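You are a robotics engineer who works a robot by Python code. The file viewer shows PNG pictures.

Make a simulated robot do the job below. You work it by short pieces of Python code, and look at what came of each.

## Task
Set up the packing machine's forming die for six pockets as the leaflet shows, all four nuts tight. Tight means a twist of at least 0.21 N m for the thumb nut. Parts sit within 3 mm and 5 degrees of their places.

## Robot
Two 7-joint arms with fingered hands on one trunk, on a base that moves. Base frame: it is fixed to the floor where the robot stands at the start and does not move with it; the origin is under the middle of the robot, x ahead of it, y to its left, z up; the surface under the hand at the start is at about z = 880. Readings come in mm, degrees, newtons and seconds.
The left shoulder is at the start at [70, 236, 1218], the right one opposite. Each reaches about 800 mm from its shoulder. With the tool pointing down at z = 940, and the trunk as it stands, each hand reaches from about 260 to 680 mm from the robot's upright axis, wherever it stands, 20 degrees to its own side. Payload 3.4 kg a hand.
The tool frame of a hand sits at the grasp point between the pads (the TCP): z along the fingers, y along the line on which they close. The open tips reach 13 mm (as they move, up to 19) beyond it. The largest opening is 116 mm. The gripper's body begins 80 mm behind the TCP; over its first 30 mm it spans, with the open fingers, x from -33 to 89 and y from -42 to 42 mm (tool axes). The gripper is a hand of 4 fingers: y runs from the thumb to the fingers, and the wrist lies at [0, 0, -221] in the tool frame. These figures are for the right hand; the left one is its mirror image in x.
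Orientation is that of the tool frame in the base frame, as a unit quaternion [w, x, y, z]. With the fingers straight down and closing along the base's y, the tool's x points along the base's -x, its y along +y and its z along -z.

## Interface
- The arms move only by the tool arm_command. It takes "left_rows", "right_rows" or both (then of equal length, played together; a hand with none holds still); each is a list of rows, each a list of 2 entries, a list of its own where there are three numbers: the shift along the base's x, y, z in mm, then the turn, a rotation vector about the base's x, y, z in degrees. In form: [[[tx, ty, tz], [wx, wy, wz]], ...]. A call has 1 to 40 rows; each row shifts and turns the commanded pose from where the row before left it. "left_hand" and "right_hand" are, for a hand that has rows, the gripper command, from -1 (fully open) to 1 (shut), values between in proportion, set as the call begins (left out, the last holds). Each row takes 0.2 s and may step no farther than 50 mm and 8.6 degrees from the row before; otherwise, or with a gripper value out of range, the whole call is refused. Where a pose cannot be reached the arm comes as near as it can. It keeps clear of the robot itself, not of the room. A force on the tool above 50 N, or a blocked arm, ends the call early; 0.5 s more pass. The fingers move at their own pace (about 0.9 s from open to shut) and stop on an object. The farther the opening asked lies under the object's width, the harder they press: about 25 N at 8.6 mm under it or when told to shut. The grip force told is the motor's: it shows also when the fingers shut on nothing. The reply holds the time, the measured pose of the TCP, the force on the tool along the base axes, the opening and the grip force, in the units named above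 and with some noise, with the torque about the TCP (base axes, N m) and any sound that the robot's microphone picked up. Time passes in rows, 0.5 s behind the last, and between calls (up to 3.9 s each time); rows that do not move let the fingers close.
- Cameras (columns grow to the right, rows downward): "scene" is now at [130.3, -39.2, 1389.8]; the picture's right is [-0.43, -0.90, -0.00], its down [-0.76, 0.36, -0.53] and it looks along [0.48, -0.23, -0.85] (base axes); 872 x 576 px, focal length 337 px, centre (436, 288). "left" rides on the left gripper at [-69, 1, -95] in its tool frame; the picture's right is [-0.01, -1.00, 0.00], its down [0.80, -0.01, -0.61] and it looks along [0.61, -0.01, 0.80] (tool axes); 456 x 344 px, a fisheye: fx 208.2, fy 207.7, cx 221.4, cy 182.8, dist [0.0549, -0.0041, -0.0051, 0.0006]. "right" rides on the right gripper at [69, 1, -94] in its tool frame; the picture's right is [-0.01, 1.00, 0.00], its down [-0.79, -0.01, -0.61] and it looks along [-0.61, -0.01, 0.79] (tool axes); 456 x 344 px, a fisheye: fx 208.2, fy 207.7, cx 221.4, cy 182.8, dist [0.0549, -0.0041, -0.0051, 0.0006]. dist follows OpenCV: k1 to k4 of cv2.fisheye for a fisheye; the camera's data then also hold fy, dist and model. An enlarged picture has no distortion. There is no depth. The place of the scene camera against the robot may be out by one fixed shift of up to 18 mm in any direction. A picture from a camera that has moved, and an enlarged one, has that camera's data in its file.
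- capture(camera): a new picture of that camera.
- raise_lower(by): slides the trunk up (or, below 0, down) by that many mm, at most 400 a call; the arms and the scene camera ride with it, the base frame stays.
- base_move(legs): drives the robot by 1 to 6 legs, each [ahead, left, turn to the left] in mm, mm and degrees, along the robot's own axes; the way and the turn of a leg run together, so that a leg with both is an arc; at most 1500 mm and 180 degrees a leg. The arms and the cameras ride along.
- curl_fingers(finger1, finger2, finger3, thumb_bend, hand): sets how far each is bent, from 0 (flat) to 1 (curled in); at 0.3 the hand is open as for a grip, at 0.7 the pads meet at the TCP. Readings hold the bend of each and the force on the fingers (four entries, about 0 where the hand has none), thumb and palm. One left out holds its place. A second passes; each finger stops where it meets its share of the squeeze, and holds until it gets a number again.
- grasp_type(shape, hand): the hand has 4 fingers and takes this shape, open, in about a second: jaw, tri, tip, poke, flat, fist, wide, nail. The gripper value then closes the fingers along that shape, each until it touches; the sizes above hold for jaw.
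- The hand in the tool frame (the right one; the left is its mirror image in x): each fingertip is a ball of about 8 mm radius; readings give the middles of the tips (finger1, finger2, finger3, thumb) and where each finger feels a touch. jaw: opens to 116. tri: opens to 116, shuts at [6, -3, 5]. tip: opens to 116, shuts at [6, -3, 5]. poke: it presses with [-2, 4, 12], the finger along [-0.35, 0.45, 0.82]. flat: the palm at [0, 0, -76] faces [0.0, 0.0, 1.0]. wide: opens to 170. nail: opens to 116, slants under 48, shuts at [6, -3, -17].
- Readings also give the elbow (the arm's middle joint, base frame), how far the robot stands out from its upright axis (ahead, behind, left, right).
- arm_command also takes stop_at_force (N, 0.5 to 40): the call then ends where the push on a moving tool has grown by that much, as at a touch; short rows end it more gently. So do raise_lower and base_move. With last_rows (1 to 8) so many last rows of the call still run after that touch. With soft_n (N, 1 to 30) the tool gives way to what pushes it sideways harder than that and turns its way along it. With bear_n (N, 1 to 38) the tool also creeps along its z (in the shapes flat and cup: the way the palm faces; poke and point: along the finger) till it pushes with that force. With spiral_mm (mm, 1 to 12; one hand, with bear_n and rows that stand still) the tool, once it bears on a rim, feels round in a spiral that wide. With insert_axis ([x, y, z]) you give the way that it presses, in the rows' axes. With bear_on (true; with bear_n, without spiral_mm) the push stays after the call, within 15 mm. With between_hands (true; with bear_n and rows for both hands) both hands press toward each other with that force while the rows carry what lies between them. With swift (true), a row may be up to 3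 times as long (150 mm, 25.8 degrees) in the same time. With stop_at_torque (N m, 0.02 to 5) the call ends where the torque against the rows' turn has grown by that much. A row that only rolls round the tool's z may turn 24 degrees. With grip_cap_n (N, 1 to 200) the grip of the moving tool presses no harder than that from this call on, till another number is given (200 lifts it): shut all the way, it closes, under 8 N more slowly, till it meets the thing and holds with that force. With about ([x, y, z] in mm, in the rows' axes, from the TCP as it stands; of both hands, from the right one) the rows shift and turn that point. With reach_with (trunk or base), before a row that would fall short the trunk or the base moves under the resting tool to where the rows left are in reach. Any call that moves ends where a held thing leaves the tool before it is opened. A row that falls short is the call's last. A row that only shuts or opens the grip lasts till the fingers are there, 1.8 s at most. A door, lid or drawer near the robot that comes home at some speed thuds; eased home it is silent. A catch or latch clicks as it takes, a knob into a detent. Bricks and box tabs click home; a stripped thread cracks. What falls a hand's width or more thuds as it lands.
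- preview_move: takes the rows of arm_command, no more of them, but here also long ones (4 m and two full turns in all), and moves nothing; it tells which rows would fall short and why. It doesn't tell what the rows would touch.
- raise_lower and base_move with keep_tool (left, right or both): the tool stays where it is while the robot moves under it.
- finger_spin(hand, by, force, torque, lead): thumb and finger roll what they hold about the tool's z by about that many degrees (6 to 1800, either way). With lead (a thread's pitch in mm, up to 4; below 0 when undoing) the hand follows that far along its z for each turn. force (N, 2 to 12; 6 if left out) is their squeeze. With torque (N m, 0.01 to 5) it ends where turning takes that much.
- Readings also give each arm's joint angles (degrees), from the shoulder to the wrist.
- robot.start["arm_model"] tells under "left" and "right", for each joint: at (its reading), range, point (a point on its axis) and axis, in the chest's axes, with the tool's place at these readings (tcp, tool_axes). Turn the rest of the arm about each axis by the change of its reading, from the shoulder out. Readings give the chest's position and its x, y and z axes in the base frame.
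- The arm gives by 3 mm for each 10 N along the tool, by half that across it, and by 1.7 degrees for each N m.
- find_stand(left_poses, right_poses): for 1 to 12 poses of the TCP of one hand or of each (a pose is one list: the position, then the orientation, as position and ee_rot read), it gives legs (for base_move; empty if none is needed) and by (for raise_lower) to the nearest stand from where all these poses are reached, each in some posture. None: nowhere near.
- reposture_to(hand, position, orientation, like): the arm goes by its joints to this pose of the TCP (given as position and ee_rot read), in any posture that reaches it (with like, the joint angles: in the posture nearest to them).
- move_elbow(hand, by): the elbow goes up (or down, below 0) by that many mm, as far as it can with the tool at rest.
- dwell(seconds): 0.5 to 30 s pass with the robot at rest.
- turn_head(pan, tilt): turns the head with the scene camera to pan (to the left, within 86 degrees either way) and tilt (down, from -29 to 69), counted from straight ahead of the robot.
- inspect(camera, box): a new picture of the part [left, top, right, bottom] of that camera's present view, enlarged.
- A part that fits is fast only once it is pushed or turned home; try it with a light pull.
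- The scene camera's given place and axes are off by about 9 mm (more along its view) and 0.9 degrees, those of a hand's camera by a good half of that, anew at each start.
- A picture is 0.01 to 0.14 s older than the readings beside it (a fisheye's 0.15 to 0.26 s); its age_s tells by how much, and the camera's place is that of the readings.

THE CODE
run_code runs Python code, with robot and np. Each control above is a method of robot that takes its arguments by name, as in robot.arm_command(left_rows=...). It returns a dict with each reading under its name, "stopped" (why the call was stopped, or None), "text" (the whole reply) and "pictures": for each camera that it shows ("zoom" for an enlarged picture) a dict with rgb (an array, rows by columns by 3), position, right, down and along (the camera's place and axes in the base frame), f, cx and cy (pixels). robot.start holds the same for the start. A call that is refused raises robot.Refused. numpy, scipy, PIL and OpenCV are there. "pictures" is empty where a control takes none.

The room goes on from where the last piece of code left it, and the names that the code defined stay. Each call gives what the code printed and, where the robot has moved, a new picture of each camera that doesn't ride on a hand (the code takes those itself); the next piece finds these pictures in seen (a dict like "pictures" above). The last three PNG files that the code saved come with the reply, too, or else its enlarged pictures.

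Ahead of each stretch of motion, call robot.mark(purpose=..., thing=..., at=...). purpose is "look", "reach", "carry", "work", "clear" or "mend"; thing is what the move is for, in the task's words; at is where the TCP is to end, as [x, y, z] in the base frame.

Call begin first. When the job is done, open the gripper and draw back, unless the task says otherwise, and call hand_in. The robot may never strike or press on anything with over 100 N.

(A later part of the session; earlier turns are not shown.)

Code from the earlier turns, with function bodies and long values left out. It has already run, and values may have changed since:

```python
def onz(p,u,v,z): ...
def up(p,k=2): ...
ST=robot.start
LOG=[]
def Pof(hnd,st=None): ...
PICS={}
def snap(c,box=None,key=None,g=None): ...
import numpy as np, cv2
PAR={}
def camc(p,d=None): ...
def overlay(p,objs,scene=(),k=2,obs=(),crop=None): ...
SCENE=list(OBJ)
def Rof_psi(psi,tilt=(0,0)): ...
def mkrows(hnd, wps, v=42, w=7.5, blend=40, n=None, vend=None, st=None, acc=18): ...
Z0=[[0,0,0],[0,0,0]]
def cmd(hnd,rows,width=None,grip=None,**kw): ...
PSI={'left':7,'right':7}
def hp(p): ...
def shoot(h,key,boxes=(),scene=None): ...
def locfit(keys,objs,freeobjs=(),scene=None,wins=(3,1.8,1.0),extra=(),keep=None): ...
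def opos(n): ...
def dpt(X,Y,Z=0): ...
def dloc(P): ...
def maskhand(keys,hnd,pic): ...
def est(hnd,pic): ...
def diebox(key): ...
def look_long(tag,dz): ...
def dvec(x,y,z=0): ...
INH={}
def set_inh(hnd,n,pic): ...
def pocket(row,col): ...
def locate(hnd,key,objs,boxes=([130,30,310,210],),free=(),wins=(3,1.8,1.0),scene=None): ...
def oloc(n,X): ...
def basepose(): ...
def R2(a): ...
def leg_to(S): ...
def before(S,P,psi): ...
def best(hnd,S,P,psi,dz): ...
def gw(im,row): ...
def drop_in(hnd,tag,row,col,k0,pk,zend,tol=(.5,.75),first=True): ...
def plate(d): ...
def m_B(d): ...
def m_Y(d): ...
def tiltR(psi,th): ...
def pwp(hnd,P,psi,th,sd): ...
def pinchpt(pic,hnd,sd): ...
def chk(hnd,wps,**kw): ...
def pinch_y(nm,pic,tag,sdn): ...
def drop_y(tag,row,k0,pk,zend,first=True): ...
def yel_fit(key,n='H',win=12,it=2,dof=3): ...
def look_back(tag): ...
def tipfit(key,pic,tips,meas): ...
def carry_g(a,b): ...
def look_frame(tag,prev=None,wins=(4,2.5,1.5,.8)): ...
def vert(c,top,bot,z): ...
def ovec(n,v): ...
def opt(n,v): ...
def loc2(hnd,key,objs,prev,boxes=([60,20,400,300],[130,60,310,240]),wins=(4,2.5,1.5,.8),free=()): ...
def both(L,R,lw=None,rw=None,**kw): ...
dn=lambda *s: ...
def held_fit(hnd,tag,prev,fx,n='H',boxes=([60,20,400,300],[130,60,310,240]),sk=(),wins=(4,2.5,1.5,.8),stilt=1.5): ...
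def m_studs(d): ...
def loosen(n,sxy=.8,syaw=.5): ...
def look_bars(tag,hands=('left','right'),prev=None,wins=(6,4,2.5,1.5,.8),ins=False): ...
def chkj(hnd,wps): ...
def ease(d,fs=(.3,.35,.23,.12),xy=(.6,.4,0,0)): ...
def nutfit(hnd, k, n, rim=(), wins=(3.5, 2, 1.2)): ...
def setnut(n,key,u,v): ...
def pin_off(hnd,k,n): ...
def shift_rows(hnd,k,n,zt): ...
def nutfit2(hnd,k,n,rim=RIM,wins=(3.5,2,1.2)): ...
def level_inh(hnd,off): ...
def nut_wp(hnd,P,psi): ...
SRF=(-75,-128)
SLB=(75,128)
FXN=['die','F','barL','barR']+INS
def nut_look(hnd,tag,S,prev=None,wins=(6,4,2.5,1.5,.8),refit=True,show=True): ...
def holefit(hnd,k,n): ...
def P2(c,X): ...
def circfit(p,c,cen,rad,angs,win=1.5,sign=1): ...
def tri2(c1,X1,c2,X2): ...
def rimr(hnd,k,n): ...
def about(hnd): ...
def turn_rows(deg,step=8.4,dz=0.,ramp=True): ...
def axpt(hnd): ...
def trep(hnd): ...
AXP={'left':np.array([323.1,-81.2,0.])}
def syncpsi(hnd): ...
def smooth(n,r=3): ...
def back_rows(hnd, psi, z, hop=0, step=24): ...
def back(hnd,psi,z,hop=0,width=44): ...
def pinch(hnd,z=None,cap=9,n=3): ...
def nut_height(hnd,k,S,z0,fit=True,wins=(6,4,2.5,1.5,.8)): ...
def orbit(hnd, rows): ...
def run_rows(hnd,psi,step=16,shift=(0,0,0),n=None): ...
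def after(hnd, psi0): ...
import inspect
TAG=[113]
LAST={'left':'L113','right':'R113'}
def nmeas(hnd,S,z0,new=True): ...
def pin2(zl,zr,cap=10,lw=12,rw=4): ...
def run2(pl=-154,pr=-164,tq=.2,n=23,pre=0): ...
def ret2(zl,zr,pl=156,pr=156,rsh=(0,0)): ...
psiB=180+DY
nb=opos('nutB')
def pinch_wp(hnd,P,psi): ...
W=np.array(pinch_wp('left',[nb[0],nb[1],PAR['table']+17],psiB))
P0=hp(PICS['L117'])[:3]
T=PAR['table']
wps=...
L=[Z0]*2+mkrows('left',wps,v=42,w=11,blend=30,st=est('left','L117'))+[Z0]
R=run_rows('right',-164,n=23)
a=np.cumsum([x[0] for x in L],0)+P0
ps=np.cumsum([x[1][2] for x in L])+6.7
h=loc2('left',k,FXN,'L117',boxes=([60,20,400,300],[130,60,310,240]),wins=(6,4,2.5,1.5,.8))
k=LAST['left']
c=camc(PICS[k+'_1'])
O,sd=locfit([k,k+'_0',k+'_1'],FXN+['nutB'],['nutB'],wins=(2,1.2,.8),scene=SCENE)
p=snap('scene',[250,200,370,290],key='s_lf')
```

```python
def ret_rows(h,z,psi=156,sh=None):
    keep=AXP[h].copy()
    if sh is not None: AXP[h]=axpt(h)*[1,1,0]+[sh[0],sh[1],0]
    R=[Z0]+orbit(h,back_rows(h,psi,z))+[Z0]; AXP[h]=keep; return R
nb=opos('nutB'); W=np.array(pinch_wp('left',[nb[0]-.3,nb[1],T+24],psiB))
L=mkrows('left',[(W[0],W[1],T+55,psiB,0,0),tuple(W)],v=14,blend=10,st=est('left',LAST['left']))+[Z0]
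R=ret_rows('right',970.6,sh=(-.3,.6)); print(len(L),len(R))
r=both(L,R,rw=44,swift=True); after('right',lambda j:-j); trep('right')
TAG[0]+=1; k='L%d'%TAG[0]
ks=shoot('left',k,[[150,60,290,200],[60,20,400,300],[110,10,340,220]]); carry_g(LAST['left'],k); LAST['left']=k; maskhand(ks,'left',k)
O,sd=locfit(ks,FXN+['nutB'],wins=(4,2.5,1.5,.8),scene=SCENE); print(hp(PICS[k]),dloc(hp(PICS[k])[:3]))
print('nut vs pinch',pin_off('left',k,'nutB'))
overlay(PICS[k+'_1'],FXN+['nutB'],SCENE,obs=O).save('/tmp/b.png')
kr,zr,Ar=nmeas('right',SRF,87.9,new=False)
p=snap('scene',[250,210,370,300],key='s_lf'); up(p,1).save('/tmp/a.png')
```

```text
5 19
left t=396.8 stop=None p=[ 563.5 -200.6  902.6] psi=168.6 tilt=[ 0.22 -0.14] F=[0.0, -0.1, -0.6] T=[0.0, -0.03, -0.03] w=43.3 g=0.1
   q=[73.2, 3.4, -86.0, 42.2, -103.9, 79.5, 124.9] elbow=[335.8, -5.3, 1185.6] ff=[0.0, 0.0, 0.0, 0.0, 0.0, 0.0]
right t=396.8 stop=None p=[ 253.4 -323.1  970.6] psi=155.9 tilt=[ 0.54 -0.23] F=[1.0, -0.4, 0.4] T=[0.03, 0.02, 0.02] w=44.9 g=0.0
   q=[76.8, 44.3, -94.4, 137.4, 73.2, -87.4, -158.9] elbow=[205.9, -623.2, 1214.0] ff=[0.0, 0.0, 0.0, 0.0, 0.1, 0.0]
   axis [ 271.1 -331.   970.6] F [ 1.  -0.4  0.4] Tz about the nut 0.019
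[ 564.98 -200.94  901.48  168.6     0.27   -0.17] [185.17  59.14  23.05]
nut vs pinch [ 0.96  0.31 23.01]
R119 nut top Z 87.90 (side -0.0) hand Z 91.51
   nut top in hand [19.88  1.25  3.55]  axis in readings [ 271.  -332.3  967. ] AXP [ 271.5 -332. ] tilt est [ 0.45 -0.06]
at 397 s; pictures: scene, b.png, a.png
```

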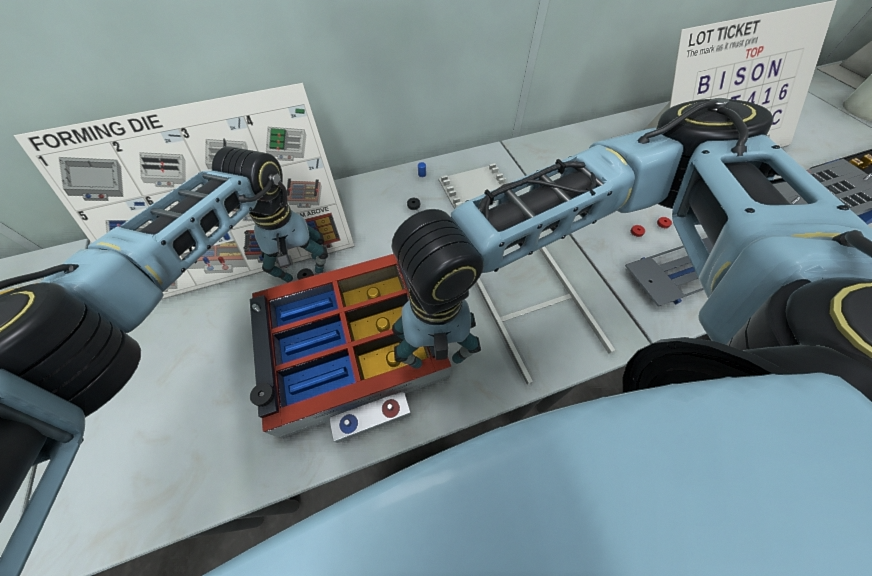

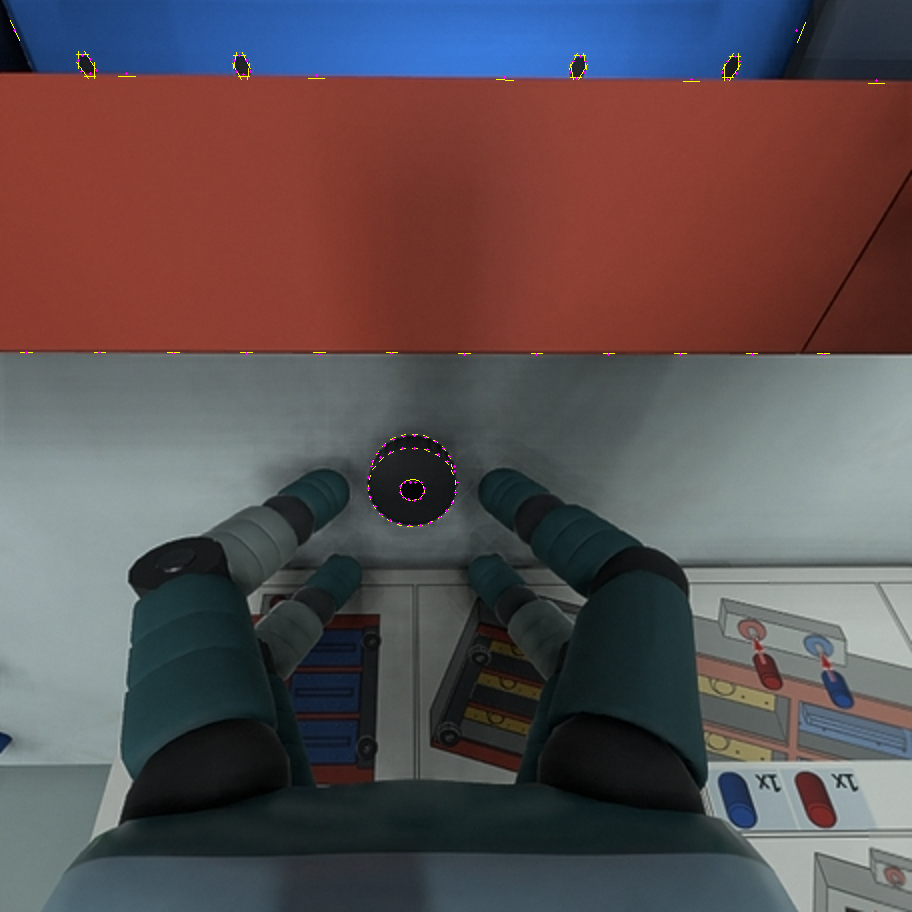

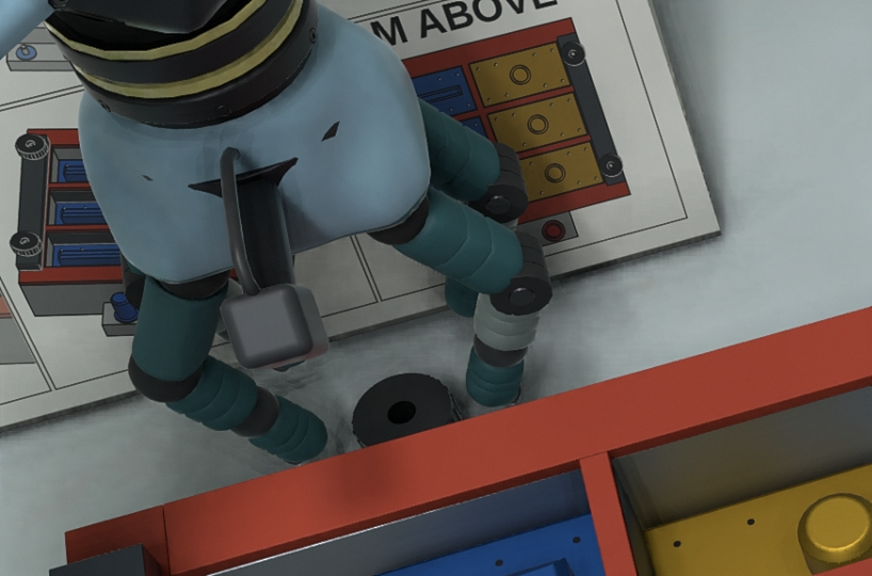

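```python
k=LAST['left']
rows=shift_rows('left',k,'nutB',16.4)[:4]
r=cmd('left',rows,stop_at_force=3)
h='right'; e=AXP[h]-axpt(h); e[2]=970.4-axpt(h)[2]; print(e); e[np.abs(e)<.5]=0
r=both([Z0]*4,[[(e*.7).tolist(),[0,0,0]]]+[Z0]*3,lw=12,rw=0,grip_cap_n=9); trep('right')
TAG[0]+=1; k='L%d'%TAG[0]
ks=shoot('left',k,[[150,60,290,200],[60,20,400,300],[110,10,340,220]]); carry_g(LAST['left'],k); LAST['left']=k; maskhand(ks,'left',k)
O,sd=locfit(ks,FXN+['nutB'],['nutB'],wins=(3,2,1.2,.8),scene=SCENE); print(hp(PICS[k]),dloc(hp(PICS[k])[:3]),dloc(opos('nutB')))
print('nut vs pinch',pin_off('left',k,'nutB'),ST['left_touch'],ST['right_touch'])
overlay(PICS[k+'_0'],FXN+['nutB'],SCENE,obs=O).save('/tmp/b.png')
```

```text
left [ 0.96  0.31 23.01]
left t=397.8 stop=None p=[ 564.3 -201.   896. ] psi=168.6 tilt=[ 0.22 -0.14] F=[-0.4, -0.1, -0.2] T=[0.0, 0.01, -0.01] w=43.3 g=0.0
   q=[72.7, 2.4, -86.2, 40.2, -104.0, 78.8, 124.0] elbow=[330.5, -11.7, 1187.0] ff=[0.0, 0.0, 0.1, 0.0, 0.1, 0.1]
[ 0.31 -1.04 -0.31]
left t=400.1 stop=None p=[ 564.3 -201.   895.9] psi=168.6 tilt=[ 0.22 -0.14] F=[0.0, -0.3, -0.2] T=[-0.01, 0.01, 0.03] w=22.8 g=9.1
   q=[72.7, 2.4, -86.2, 40.3, -104.0, 78.8, 124.0] elbow=[330.5, -11.7, 1187.0] ff=[7.4, 0.1, 0.1, 0.0, 7.4, 0.0]
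right t=400.1 stop=None p=[ 255.4 -325.3  970.2] psi=155.8 tilt=[ 0.42 -0.21] F=[0.7, 0.3, 0.9] T=[-0.02, -0.05, -0.01] w=18.1 g=0.0
   q=[76.8, 44.5, -94.4, 137.4, 73.2, -87.3, -159.0] elbow=[206.9, -626.3, 1212.9] ff=[1.5, 0.1, 0.1, 0.0, 1.9, 0.1]
   axis [ 273.1 -333.3  970.2] F [ 0.12  0.   -0.11] Tz about the nut -0.011
[ 565.97 -201.41  895.26  168.56    0.23   -0.14] [186.23  58.87  16.84] [167.2   57.61   0.  ]
nut vs pinch [-0.06  0.47 16.8 ] [[-16.3, 15.8, 3.2], None, None, [-20.3, -14.3, 3.9]] [[18.6, 14.9, 5.2], None, None, [20.2, -13.8, 5.3]]
at 400 s; pictures: scene, b.png
```

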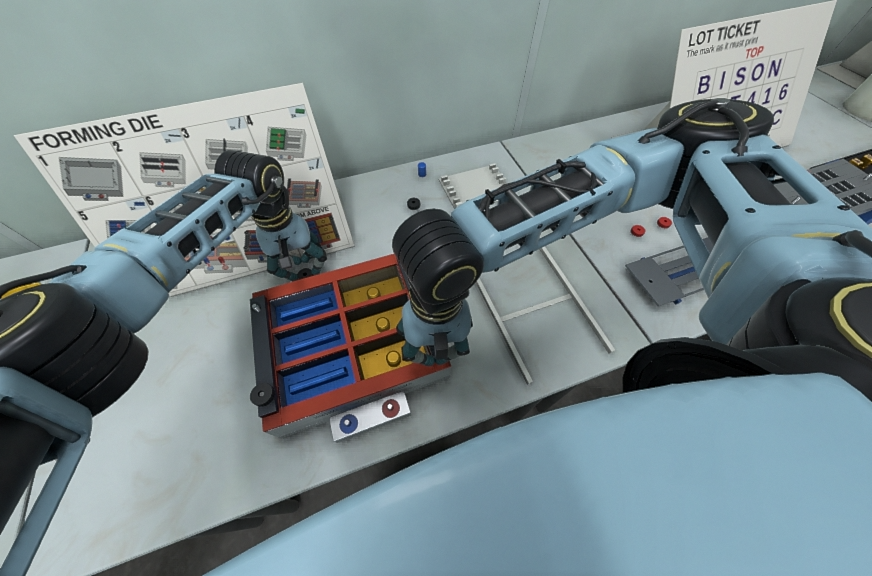

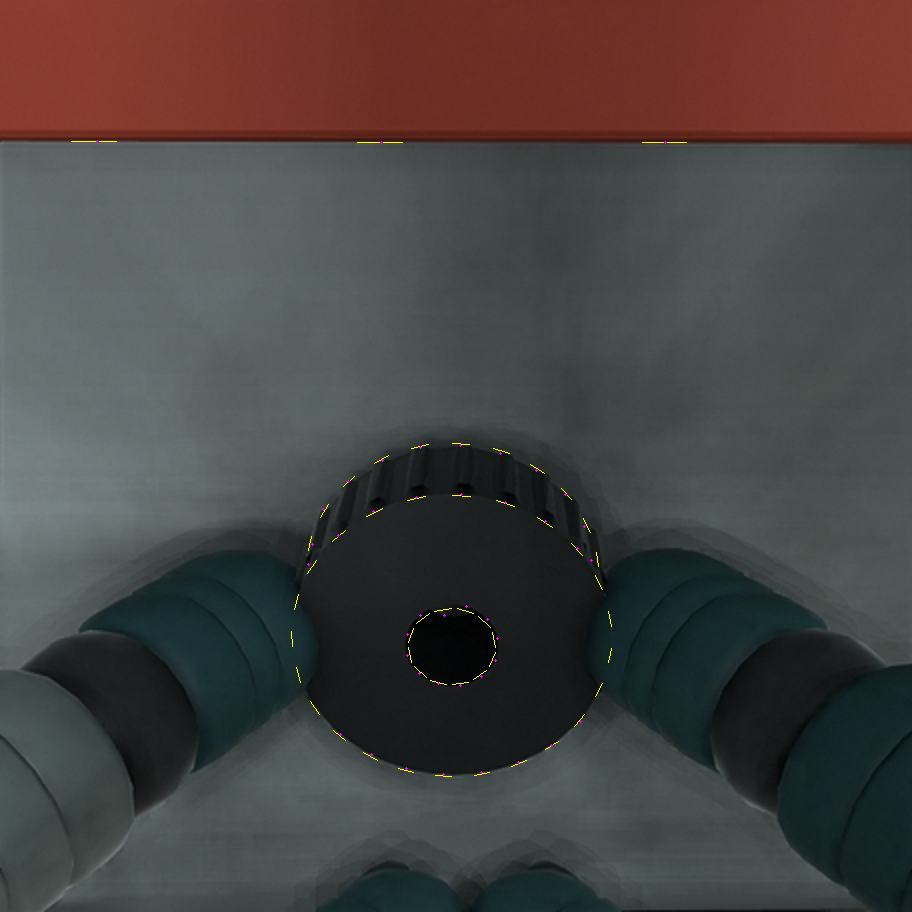

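```python
k=LAST['left']; set_inh('left','nutB',k); print(INH['left'][2]); SCENE.remove('nutB')
psiS=180
def nw(X,Y,Zb,psi,h='left'): return nut_wp(h,dpt(X,Y,Zb+1.4),psi)
wps=[nw(166.5,58,48,psiB),nw(158,66,88,psiB+2),nw(100,114,98,psiS-1),nw(SLB[0],SLB[1],92,psiS),nw(SLB[0],SLB[1],87,psiS)]
robot.mark(purpose='carry',thing='third thumb nut (left hand); right hand runs its thumb nut down',at=[float(x) for x in wps[-1][:3]])
L=mkrows('left',wps,v=24,blend=20,acc=9,st=est('left',k))+[Z0]
a=np.cumsum([x[0] for x in L],0)+hp(PICS[k])[:3]
for p in a: print(dloc(p+Rof_psi(175).apply(INH['left'][2])).round(0))
R=[Z0]*2+run_rows('right',-30,n=14); print(len(L),len(R))
print(robot.preview_move(left_rows=L)['text'])
```

```text
[-19.06   1.37  16.8 ]
[167.  55.   9.]
[167.  56.  26.]
[166.  57.  49.]
[162.  61.  71.]
[152.  70.  89.]
[135.  85.  93.]
[118. 100.  96.]
[100. 114.  98.]
[ 86. 123.  96.]
[ 76. 129.  93.]
[ 75. 130.  88.]
[ 75. 130.  88.]
12 16
every row is in reach
left fingertips at the last pose, as now bent (base frame): [[470.0, -131.0, 981.0], [508.0, -117.0, 984.0], [508.0, -102.0, 984.0], [470.0, -91.0, 981.0]]
at 400 s; pictures: scene
```

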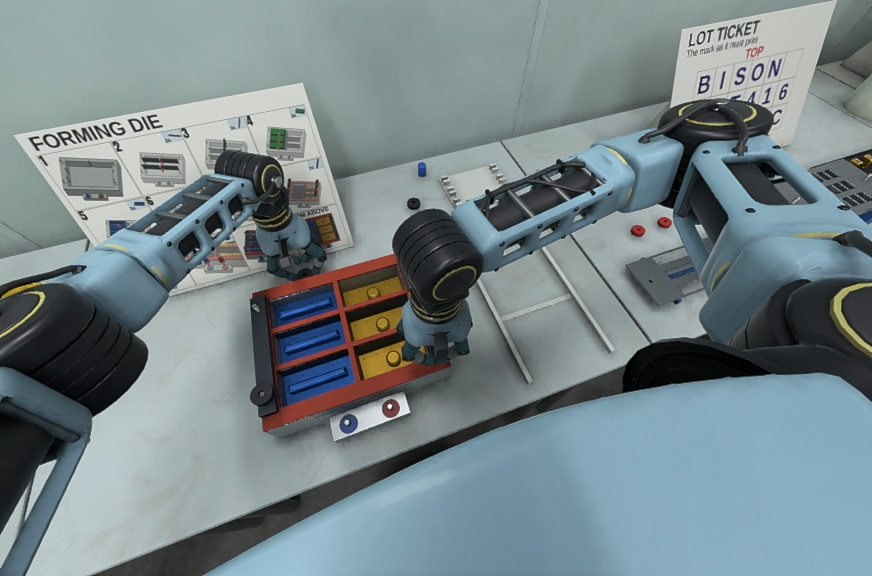

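```python
L=mkrows('left',wps,v=19,blend=20,acc=8,st=est('left',k))+[Z0]; print(len(L))
r=both(L,R,rw=4,grip_cap_n=10,swift=True,stop_at_torque=.2); PSI['left']=psiS; syncpsi('left'); after('right',lambda j:-j); trep('right'); print(PSI)
TAG[0]+=1
k,e,img=nut_look('left',str(TAG[0]),SLB,prev=LAST['left']); LAST['left']=k; img.save('/tmp/b.png'); up(PICS[k+'_0'],2).save('/tmp/a.png')
```

```text
14
left t=404.8 stop=None p=[ 489.4 -109.2  985.9] psi=180.0 tilt=[0.23 0.34] F=[0.1, -0.6, -0.1] T=[-0.01, 0.01, 0.01] w=22.8 g=10.5
   q=[76.4, 35.9, -81.9, 92.4, -101.0, 90.7, 152.7] elbow=[321.9, 145.2, 1211.3] ff=[8.4, 0.1, 0.0, 0.0, 8.5, 0.1]
right t=404.8 stop=None p=[ 288.8 -341.3  969.8] psi=-30.2 tilt=[-0.16  0.28] F=[2.2, 0.2, 0.1] T=[0.04, -0.02, -0.02] w=16.4 g=10.1
   q=[62.7, 45.7, -78.8, 131.3, 70.3, -95.9, 16.1] elbow=[187.0, -628.4, 1171.1] ff=[10.9, 0.1, 0.1, 0.0, 9.4, 0.0]
   axis [ 272.  -331.6  969.9] F [2.2 0.2 0.1] Tz about the nut 0.005
{'left': np.float64(180.0), 'right': np.float64(-30.158267949922273)}
 hole n 26 med 0.04
left nut bottom vs stud [-0.05  1.64 87.82] tilt [0.02 0.43] in hand [-19.18   1.31  16.8 ]
at 405 s; pictures: scene, b.png, a.png
```

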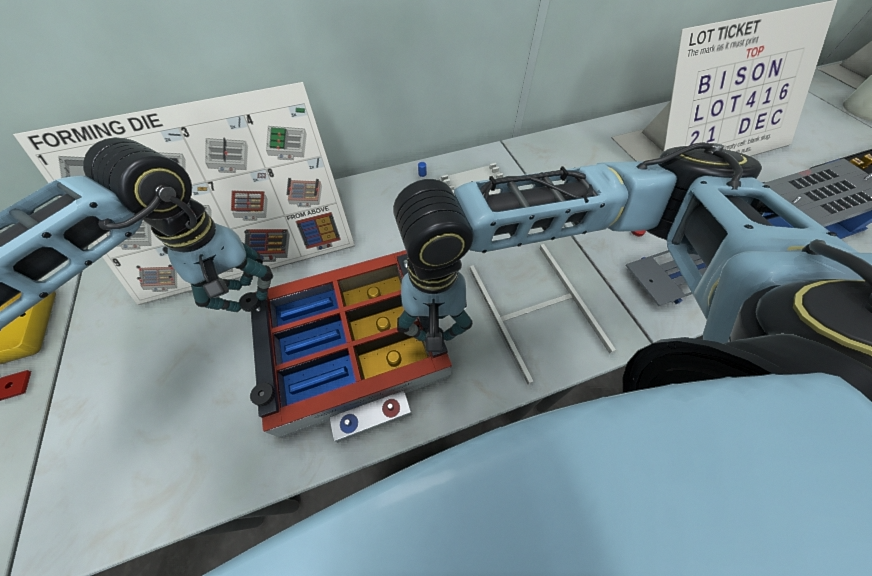

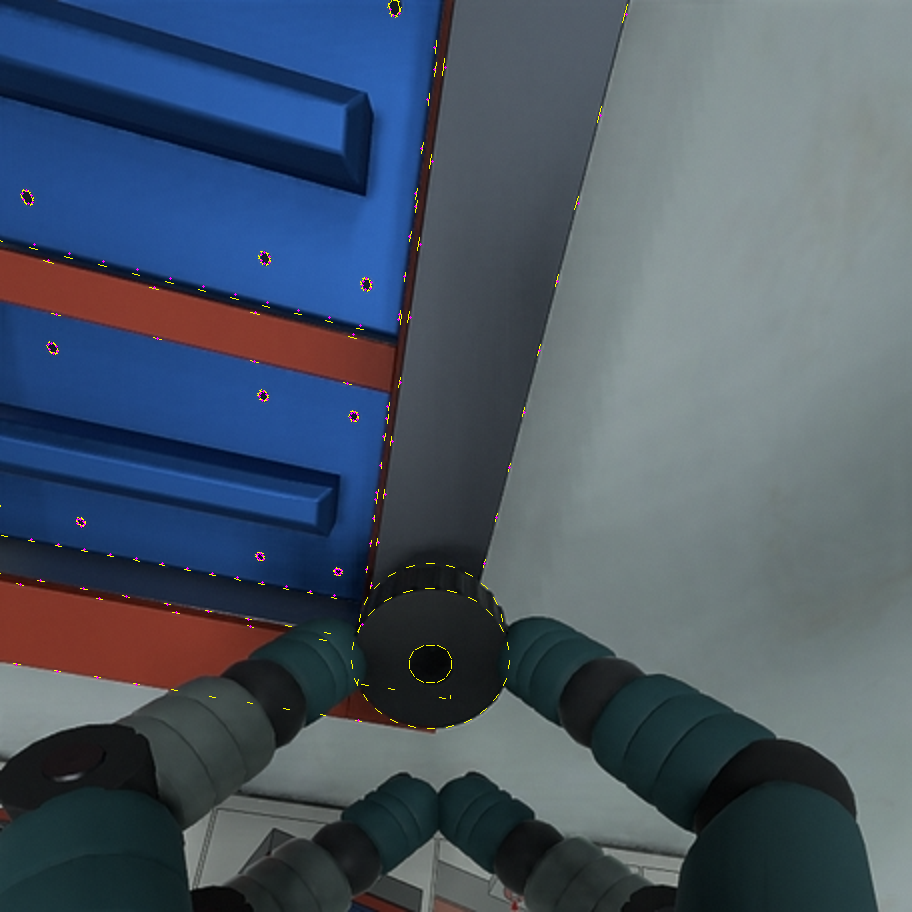

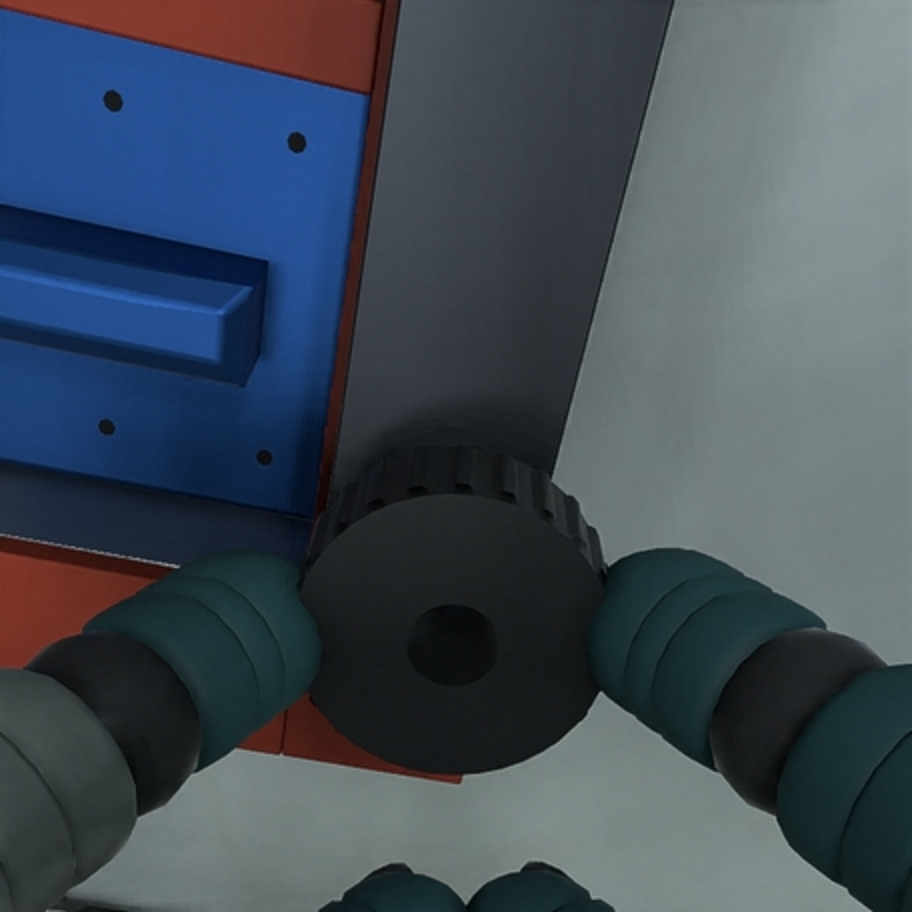

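```python
d=dvec([-e[0],-e[1]*.9,0])+[0,0,-2.2]
r=cmd('left',[[(d*.6).tolist(),[0,-.15,0]],[(d*.4).tolist(),[0,-.1,0]],Z0])
robot.mark(purpose='work',thing='thumb nut (tighten)',at=[271,-332,970])
r=cmd('right',[Z0]+turn_rows(-132,step=6)+[Z0]*3,about=about('right'),width=0,grip_cap_n=20,stop_at_torque=.28)
after('right',lambda j:-j); trep('right'); print(ST['right_fingertips'],ST['right_touch'])
TAG[0]+=1
k,e,img=nut_look('left',str(TAG[0]),SLB,prev=LAST['left']); LAST['left']=k
kr,zr,Ar=nmeas('right',SRF,86.9,new=False)
```

```text
Traceback (most recent call last):
  File "code178", line 2, in <module>
    d=dvec([-e[0],-e[1]*.9,0])+[0,0,-2.2]
      ~~~~^^^^^^^^^^^^^^^^^^^^
TypeError: dvec() missing 1 required positional argument: 'y'
at 405 s; pictures: none, as the robot has not moved
```

```python
def dv(x,y,z=0): return dpt(x,y,z)-dpt(0,0,0)
d=dv(-e[0],-e[1]*.9,-2.2); print(d)
r=cmd('left',[[(d*.6).tolist(),[0,-.15,0]],[(d*.4).tolist(),[0,-.1,0]],Z0])
robot.mark(purpose='work',thing='thumb nut (tighten)',at=[271,-332,970])
r=cmd('right',[Z0]+turn_rows(-132,step=6)+[Z0]*3,about=about('right'),width=0,grip_cap_n=20,stop_at_torque=.28)
after('right',lambda j:-j); trep('right'); print(ST['right_fingertips'],ST['right_touch'])
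TAG[0]+=1
k,e,img=nut_look('left',str(TAG[0]),SLB,prev=LAST['left']); LAST['left']=k
kr,zr,Ar=nmeas('right',SRF,86.9,new=False)
```

```text
[-0.24 -1.46 -2.2 ]
left t=405.5 stop=None p=[ 490.3 -113.5  982.7] psi=-179.9 tilt=[-0.11 -0.11] F=[-0.6, -0.2, 0.2] T=[0.0, -0.05, 0.0] w=22.8 g=10.0
   q=[76.2, 35.7, -82.0, 92.6, -101.4, 90.1, 153.0] elbow=[323.7, 146.3, 1209.8] ff=[8.6, 0.0, 0.0, 0.1, 8.5, 0.0]
right t=411.9 stop=stopped in row 22 (right hand): the torque grew by the amount asked; the commanded pose is now the measured one p=[ 256.8 -343.9  970.2] psi=-140.4 tilt=[0.22 0.08] F=[2.7, -0.6, 0.6] T=[-0.07, -0.07, 0.1] w=16.3 g=20.3
   q=[50.1, 46.7, -69.8, 138.2, 64.3, -102.1, 127.3] elbow=[162.9, -629.6, 1139.2] ff=[22.1, 0.0, 0.1, 0.0, 18.7, 0.0]
   axis [ 271.7 -331.5  970.2] F [ 2.7 -0.6  0.6] Tz about the nut 0.142
[[19.0, 20.2, 3.8], [-19.0, 1.3, 3.0], [-18.6, -8.8, 2.8], [17.3, -18.1, 4.2]] [[17.8, 15.1, 4.3], None, None, [19.1, -13.2, 4.4]]
 hole n 26 med 0.04
left nut bottom vs stud [ 0.04 -0.9  85.2 ] tilt [-0.23  0.09] in hand [-19.48   0.67  16.8 ]
R122 nut top Z 87.60 (side -0.0) hand Z 90.26
   nut top in hand [18.92  1.28  2.63]  axis in readings [ 272.2 -332.8  967.6] AXP [ 271.5 -332. ] tilt est [-0.01  0.07]
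at 412 s; pictures: scene, 1128_zoom.png, 1129_zoom.png, 1130_zoom.png
```

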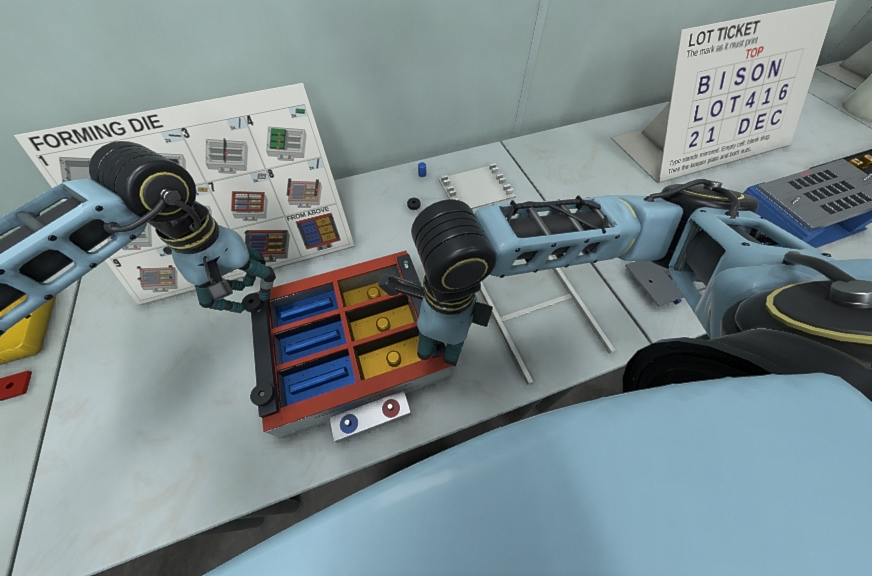

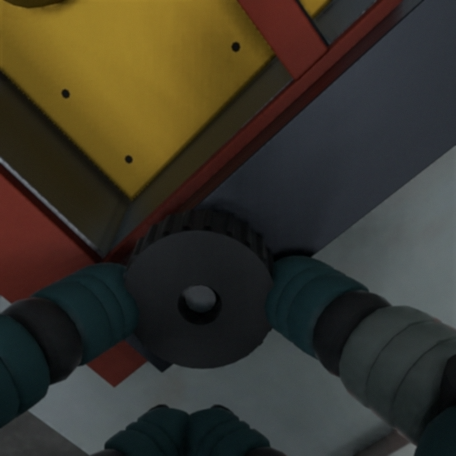

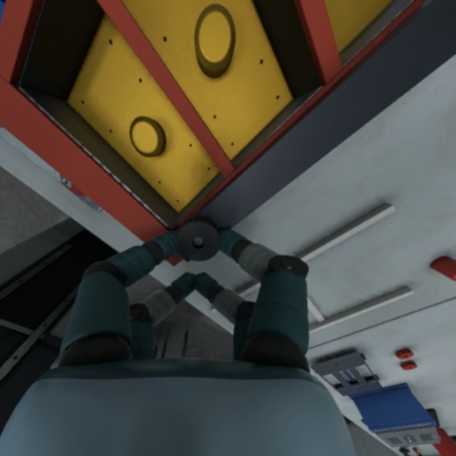

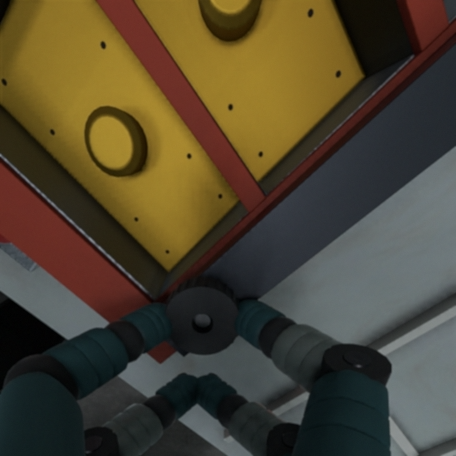

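```python
r=cmd('right',turn_rows(-27,step=2.5,ramp=False)+[Z0]*3,about=about('right'),stop_at_torque=.3)
after('right',lambda j:-j); trep('right'); print(ST['right_fingertips'],ST['right_touch'])
```

```text
right t=416.2 stop=None p=[ 249.5 -337.5  969.1] psi=-166.8 tilt=[0.09 0.24] F=[-7.9, -2.2, 0.1] T=[0.02, 0.08, 0.15] w=16.4 g=19.7
   q=[46.2, 44.0, -67.2, 138.4, 62.2, -105.4, 154.2] elbow=[160.0, -620.4, 1125.0] ff=[17.5, 0.0, 0.0, 0.0, 20.6, 0.0]
   axis [ 268.4 -333.1  969. ] F [-7.39 -2.7   0.04] Tz about the nut 0.168
[[18.8, 18.2, 4.6], [-19.0, 1.3, 3.0], [-18.6, -8.8, 2.8], [17.3, -18.1, 4.2]] [[19.5, 13.8, 4.2], None, None, [21.2, -14.1, 4.0]]
at 416 s; pictures: scene
```

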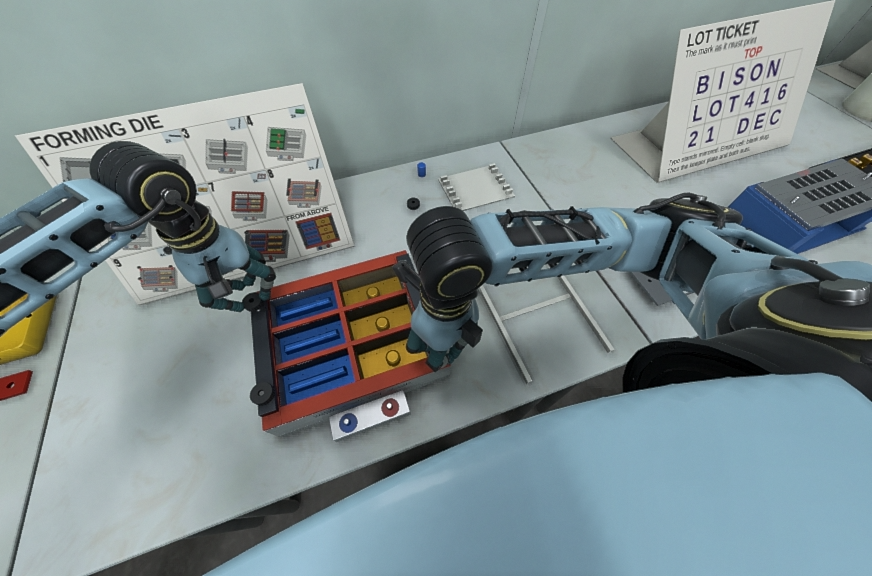

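```python
R=[Z0]+orbit('right',back_rows('right',-30,970.6))+[Z0]
r=cmd('right',R,width=44,swift=True); after('right',lambda j:-j); trep('right')
TAG[0]+=1
kr,zr,Ar=nmeas('right',SRF,86.9,new=False)
k,e,img=nut_look('left',str(TAG[0]),SLB,prev=LAST['left']); LAST['left']=k
up(PICS[k+'_0'],2).save('/tmp/a.png'); up(PICS[kr+'_0'],2).save('/tmp/b.png')
```

```text
right t=420.3 stop=stopped in row 8 (right hand): the force on the tool passed its limit at 55 N (the readings are from after the stop); the commanded pose is now the measured one p=[ 275.8 -359.2  971.4] psi=-86.3 tilt=[-2.1  -0.07] F=[0.0, -0.2, -1.0] T=[-0.03, -0.02, 0.03] w=43.0 g=0.1
   q=[56.2, 49.6, -73.3, 134.8, 67.3, -99.4, 69.8] elbow=[160.7, -638.4, 1158.6] ff=[0.1, 0.0, 0.0, 0.1, 0.0, 0.0]
   >> stops so far: 1, the hardest at 55 N
   axis [ 274.5 -339.9  970.7] F [ 0.  -0.2 -1. ] Tz about the nut 0.030
R123 nut top Z 87.60 (side -0.2) hand Z 90.65
   nut top in hand [24.99 -3.89  2.35]  axis in readings [ 270.3 -334.6  968.1] AXP [ 271.5 -332. ] tilt est [-1.68  0.27]
 hole n 26 med 0.05
left nut bottom vs stud [-5.03  1.12 85.05] tilt [-0.47 -0.24] in hand [-18.12   2.16  16.82]
at 420 s; hardest force stop 55 N; pictures: scene, a.png, b.png
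```

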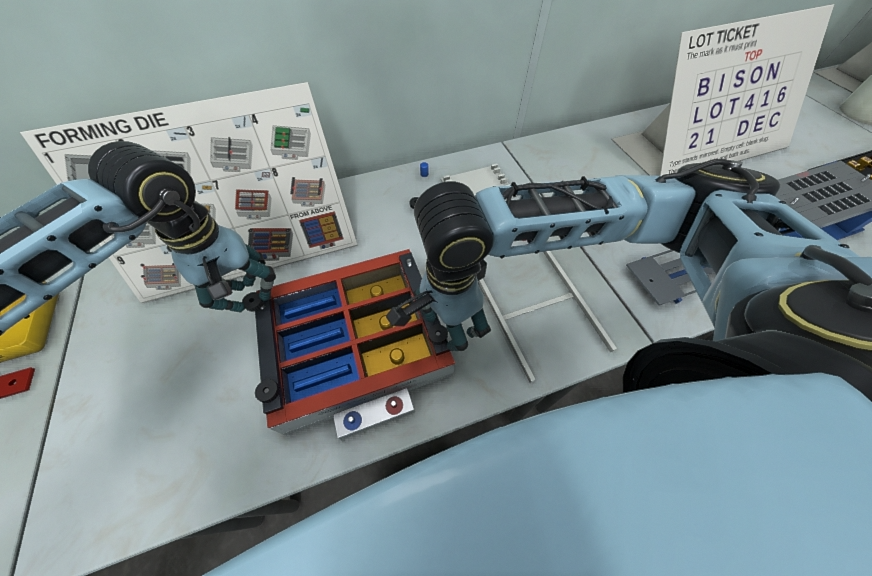

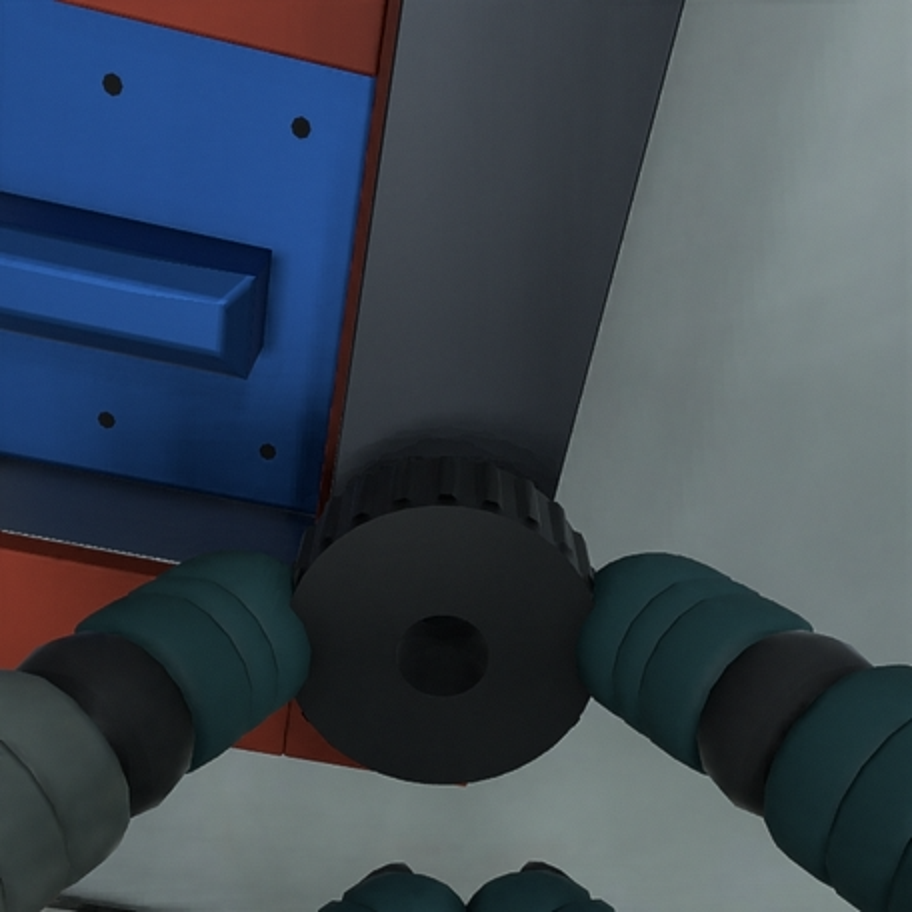

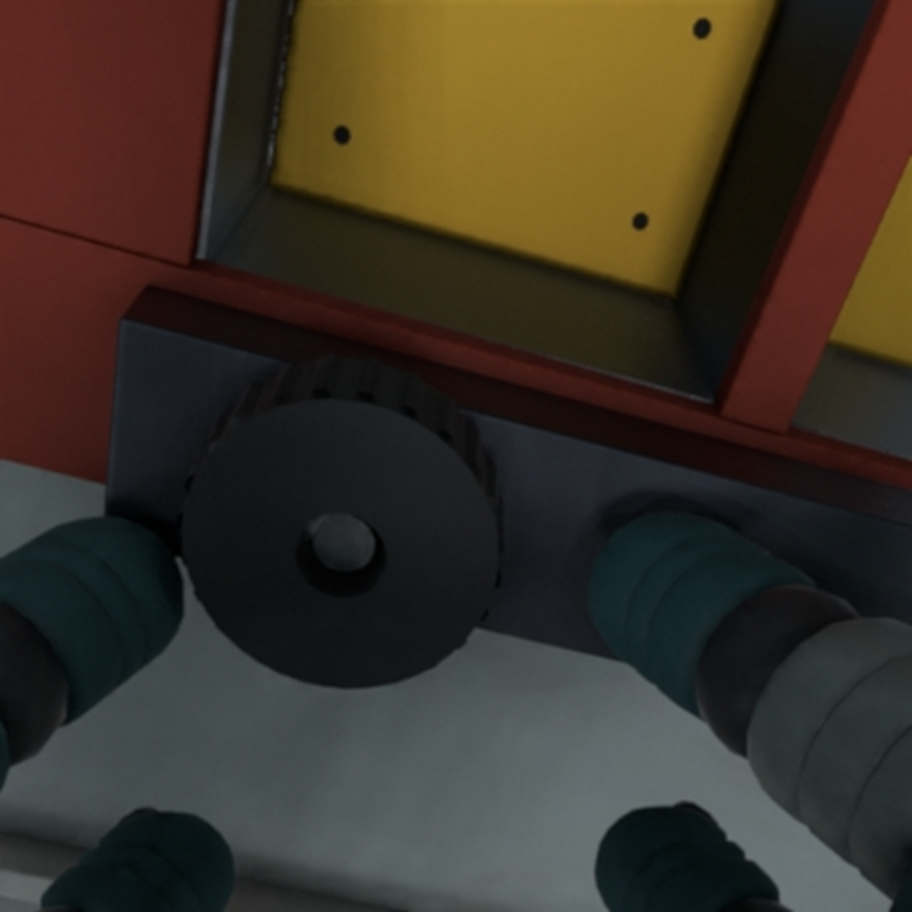

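```python
print(ST['text'])
print([ (l['clock'],l.get('robot x, y, heading'),l.get('chest position')) for l in LOG[-4:]])
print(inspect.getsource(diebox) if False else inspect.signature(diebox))
p=snap('scene',[235,235,475,450],key='s_chk'); up(p,2).save('/tmp/a.png')
print(hp(PICS['R123']),Pof('right'),hp(PICS['R122']))
print(hp(PICS['L123']),Pof('left'),hp(PICS['L122']))
```

```text
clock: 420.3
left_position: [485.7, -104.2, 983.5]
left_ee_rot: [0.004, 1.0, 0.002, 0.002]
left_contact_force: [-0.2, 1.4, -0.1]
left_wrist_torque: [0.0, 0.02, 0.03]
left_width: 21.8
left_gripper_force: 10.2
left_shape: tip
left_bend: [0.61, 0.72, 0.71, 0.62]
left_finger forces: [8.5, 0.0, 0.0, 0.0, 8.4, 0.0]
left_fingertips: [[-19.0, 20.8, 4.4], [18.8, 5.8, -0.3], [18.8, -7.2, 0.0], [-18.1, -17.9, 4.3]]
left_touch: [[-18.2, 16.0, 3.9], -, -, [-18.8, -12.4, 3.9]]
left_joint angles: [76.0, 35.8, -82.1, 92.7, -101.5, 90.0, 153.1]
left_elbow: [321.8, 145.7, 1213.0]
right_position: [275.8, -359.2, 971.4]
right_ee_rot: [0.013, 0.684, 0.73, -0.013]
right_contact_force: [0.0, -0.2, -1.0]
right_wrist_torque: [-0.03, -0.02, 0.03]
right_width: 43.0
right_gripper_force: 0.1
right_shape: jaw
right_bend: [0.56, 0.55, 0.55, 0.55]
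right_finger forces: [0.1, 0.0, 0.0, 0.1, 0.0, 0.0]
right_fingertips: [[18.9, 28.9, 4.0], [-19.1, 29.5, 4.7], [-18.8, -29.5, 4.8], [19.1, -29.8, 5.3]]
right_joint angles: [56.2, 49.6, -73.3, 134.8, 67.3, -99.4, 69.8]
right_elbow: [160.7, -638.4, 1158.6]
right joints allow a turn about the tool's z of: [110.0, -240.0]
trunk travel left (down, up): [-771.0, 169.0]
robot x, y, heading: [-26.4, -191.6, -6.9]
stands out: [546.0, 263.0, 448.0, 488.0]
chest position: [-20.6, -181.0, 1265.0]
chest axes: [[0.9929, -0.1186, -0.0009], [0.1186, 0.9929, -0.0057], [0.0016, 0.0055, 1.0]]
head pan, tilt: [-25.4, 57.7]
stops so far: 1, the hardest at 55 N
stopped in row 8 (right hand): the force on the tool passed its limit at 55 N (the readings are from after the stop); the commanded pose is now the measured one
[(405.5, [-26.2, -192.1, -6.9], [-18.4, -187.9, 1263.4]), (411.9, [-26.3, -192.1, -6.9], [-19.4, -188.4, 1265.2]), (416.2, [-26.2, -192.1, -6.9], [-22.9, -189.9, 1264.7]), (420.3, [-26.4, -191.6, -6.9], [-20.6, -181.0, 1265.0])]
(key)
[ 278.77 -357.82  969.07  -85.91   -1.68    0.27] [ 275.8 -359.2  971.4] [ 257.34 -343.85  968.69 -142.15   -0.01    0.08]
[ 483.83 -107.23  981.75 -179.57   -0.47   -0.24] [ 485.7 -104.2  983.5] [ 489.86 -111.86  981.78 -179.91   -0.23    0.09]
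at 420 s; pictures: a.png
```

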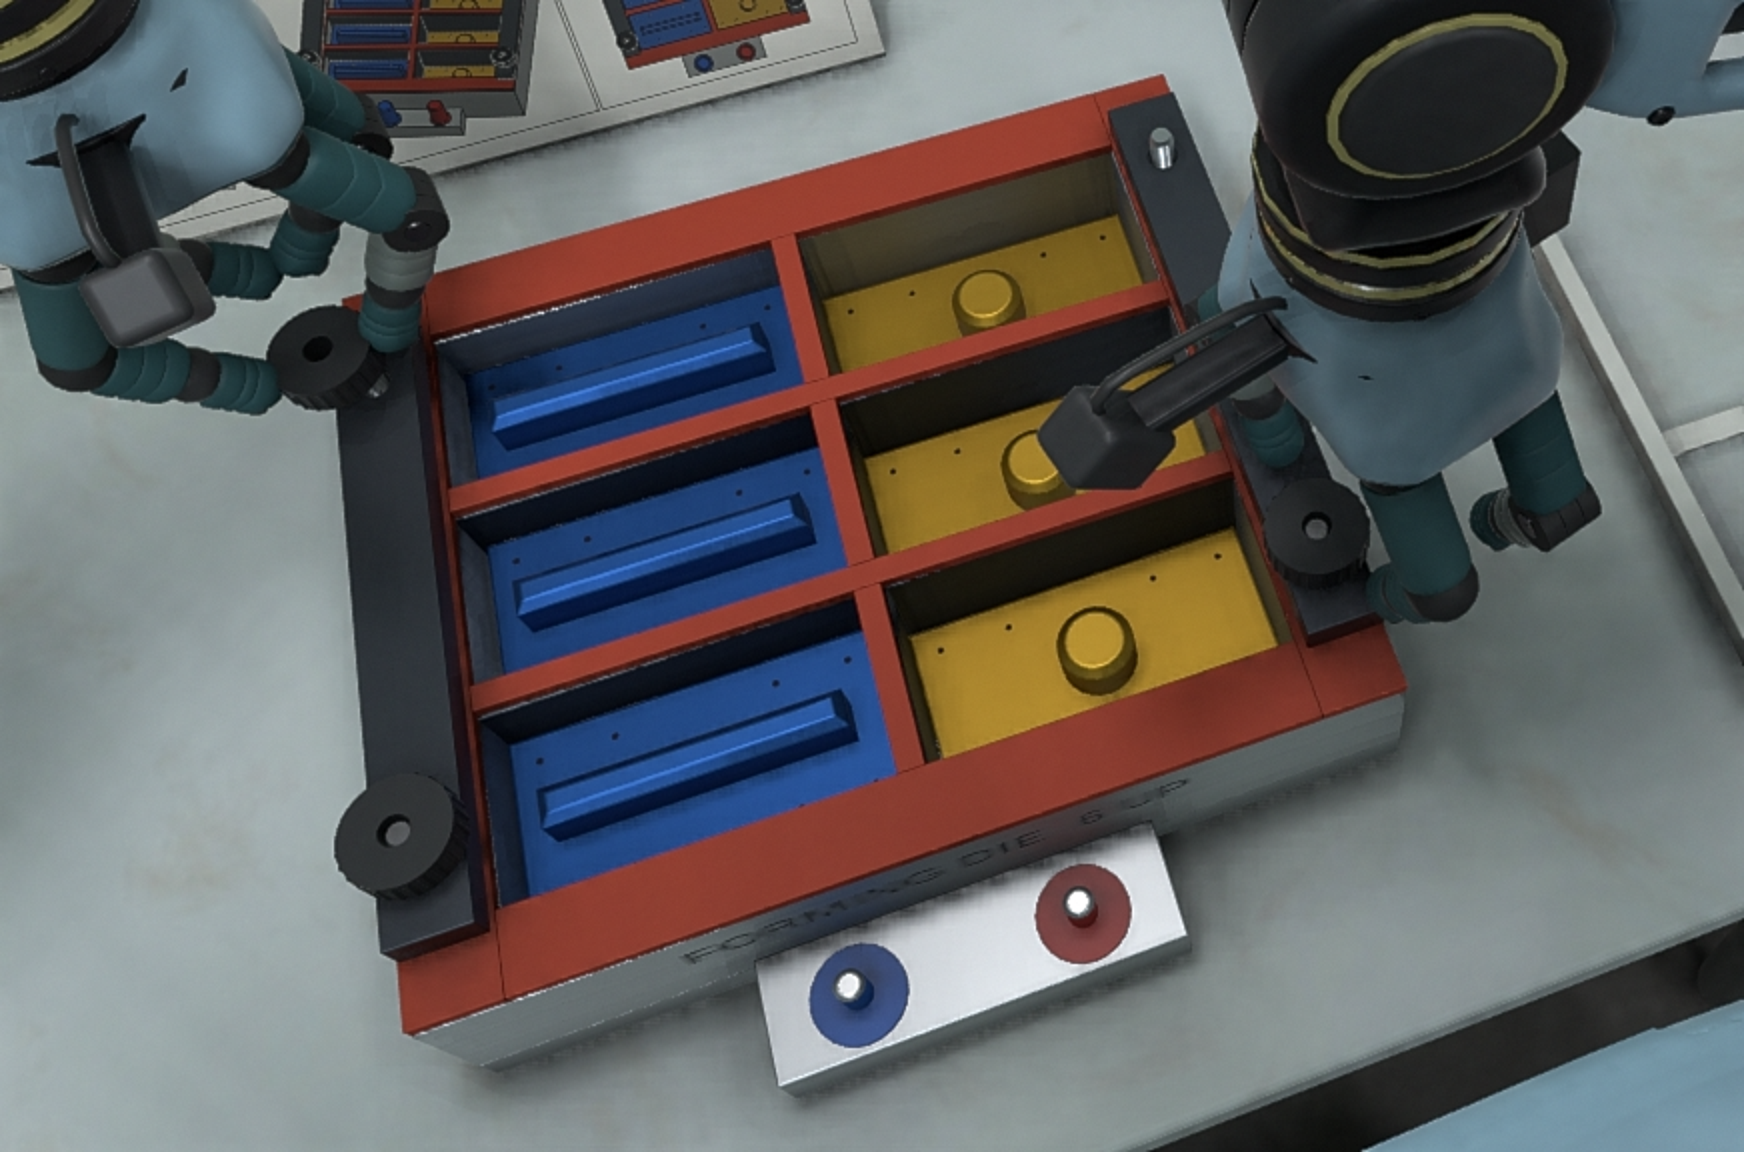

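```python
robot.mark(purpose='mend',thing='thumb nuts',at=[276,-359,976])
r=both([[[0,0,2],[0,0,0]]]+[Z0]*6,[[[0,0,3],[1,0,0]],[[0,0,2],[1,0,0]]]+[Z0]*5); after('right',lambda j:-j); trep('right'); print(ST['chest position'],ST['robot x, y, heading'])
TAG[0]+=1
kr,zr,Ar=nmeas('right',SRF,87.2,new=False)
k,e,img=nut_look('left',str(TAG[0]),SLB,prev=LAST['left']); LAST['left']=k
up(PICS[k+'_0'],2).save('/tmp/a.png'); up(PICS[kr+'_0'],2).save('/tmp/b.png')
```

```text
left t=421.8 stop=None p=[ 488.3 -113.9  984.7] psi=180.0 tilt=[-0. -0.] F=[0.0, 0.5, -0.1] T=[-0.04, -0.02, 0.02] w=21.4 g=9.8
   q=[76.2, 35.6, -82.0, 92.5, -101.4, 90.2, 153.0] elbow=[323.6, 142.8, 1212.4] ff=[9.2, 0.1, 0.0, 0.1, 9.2, 0.0]
right t=421.8 stop=None p=[ 277.8 -367.8  974.6] psi=-86.2 tilt=[0.56 0.26] F=[-0.4, -0.5, 0.5] T=[0.01, 0.02, 0.0] w=43.0 g=0.2
   q=[55.9, 51.4, -71.6, 135.3, 69.2, -97.6, 68.3] elbow=[158.7, -648.6, 1163.0] ff=[0.0, 0.0, 0.0, 0.0, 0.1, 0.1]
   >> stops so far: 1, the hardest at 55 N
   axis [ 276.5 -348.4  974.8] F [-0.02  0.05  0.33] Tz about the nut -0.000
[-19.8, -190.4, 1265.0] [-21.1, -190.6, -7.0]
R124 nut top Z 84.00 (side 0.2) hand Z 95.62
   nut top in hand [33.3  -2.38 11.65]  axis in readings [ 273.2 -334.6  963.3] AXP [ 271.5 -332. ] tilt est [-0.02  0.54]
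 hole n 26 med 0.04
left nut bottom vs stud [ 1.55 -6.58 85.47] tilt [-0.37 -0.27] in hand [-18.38   1.73  16.81]
at 422 s; pictures: scene, a.png, b.png
```

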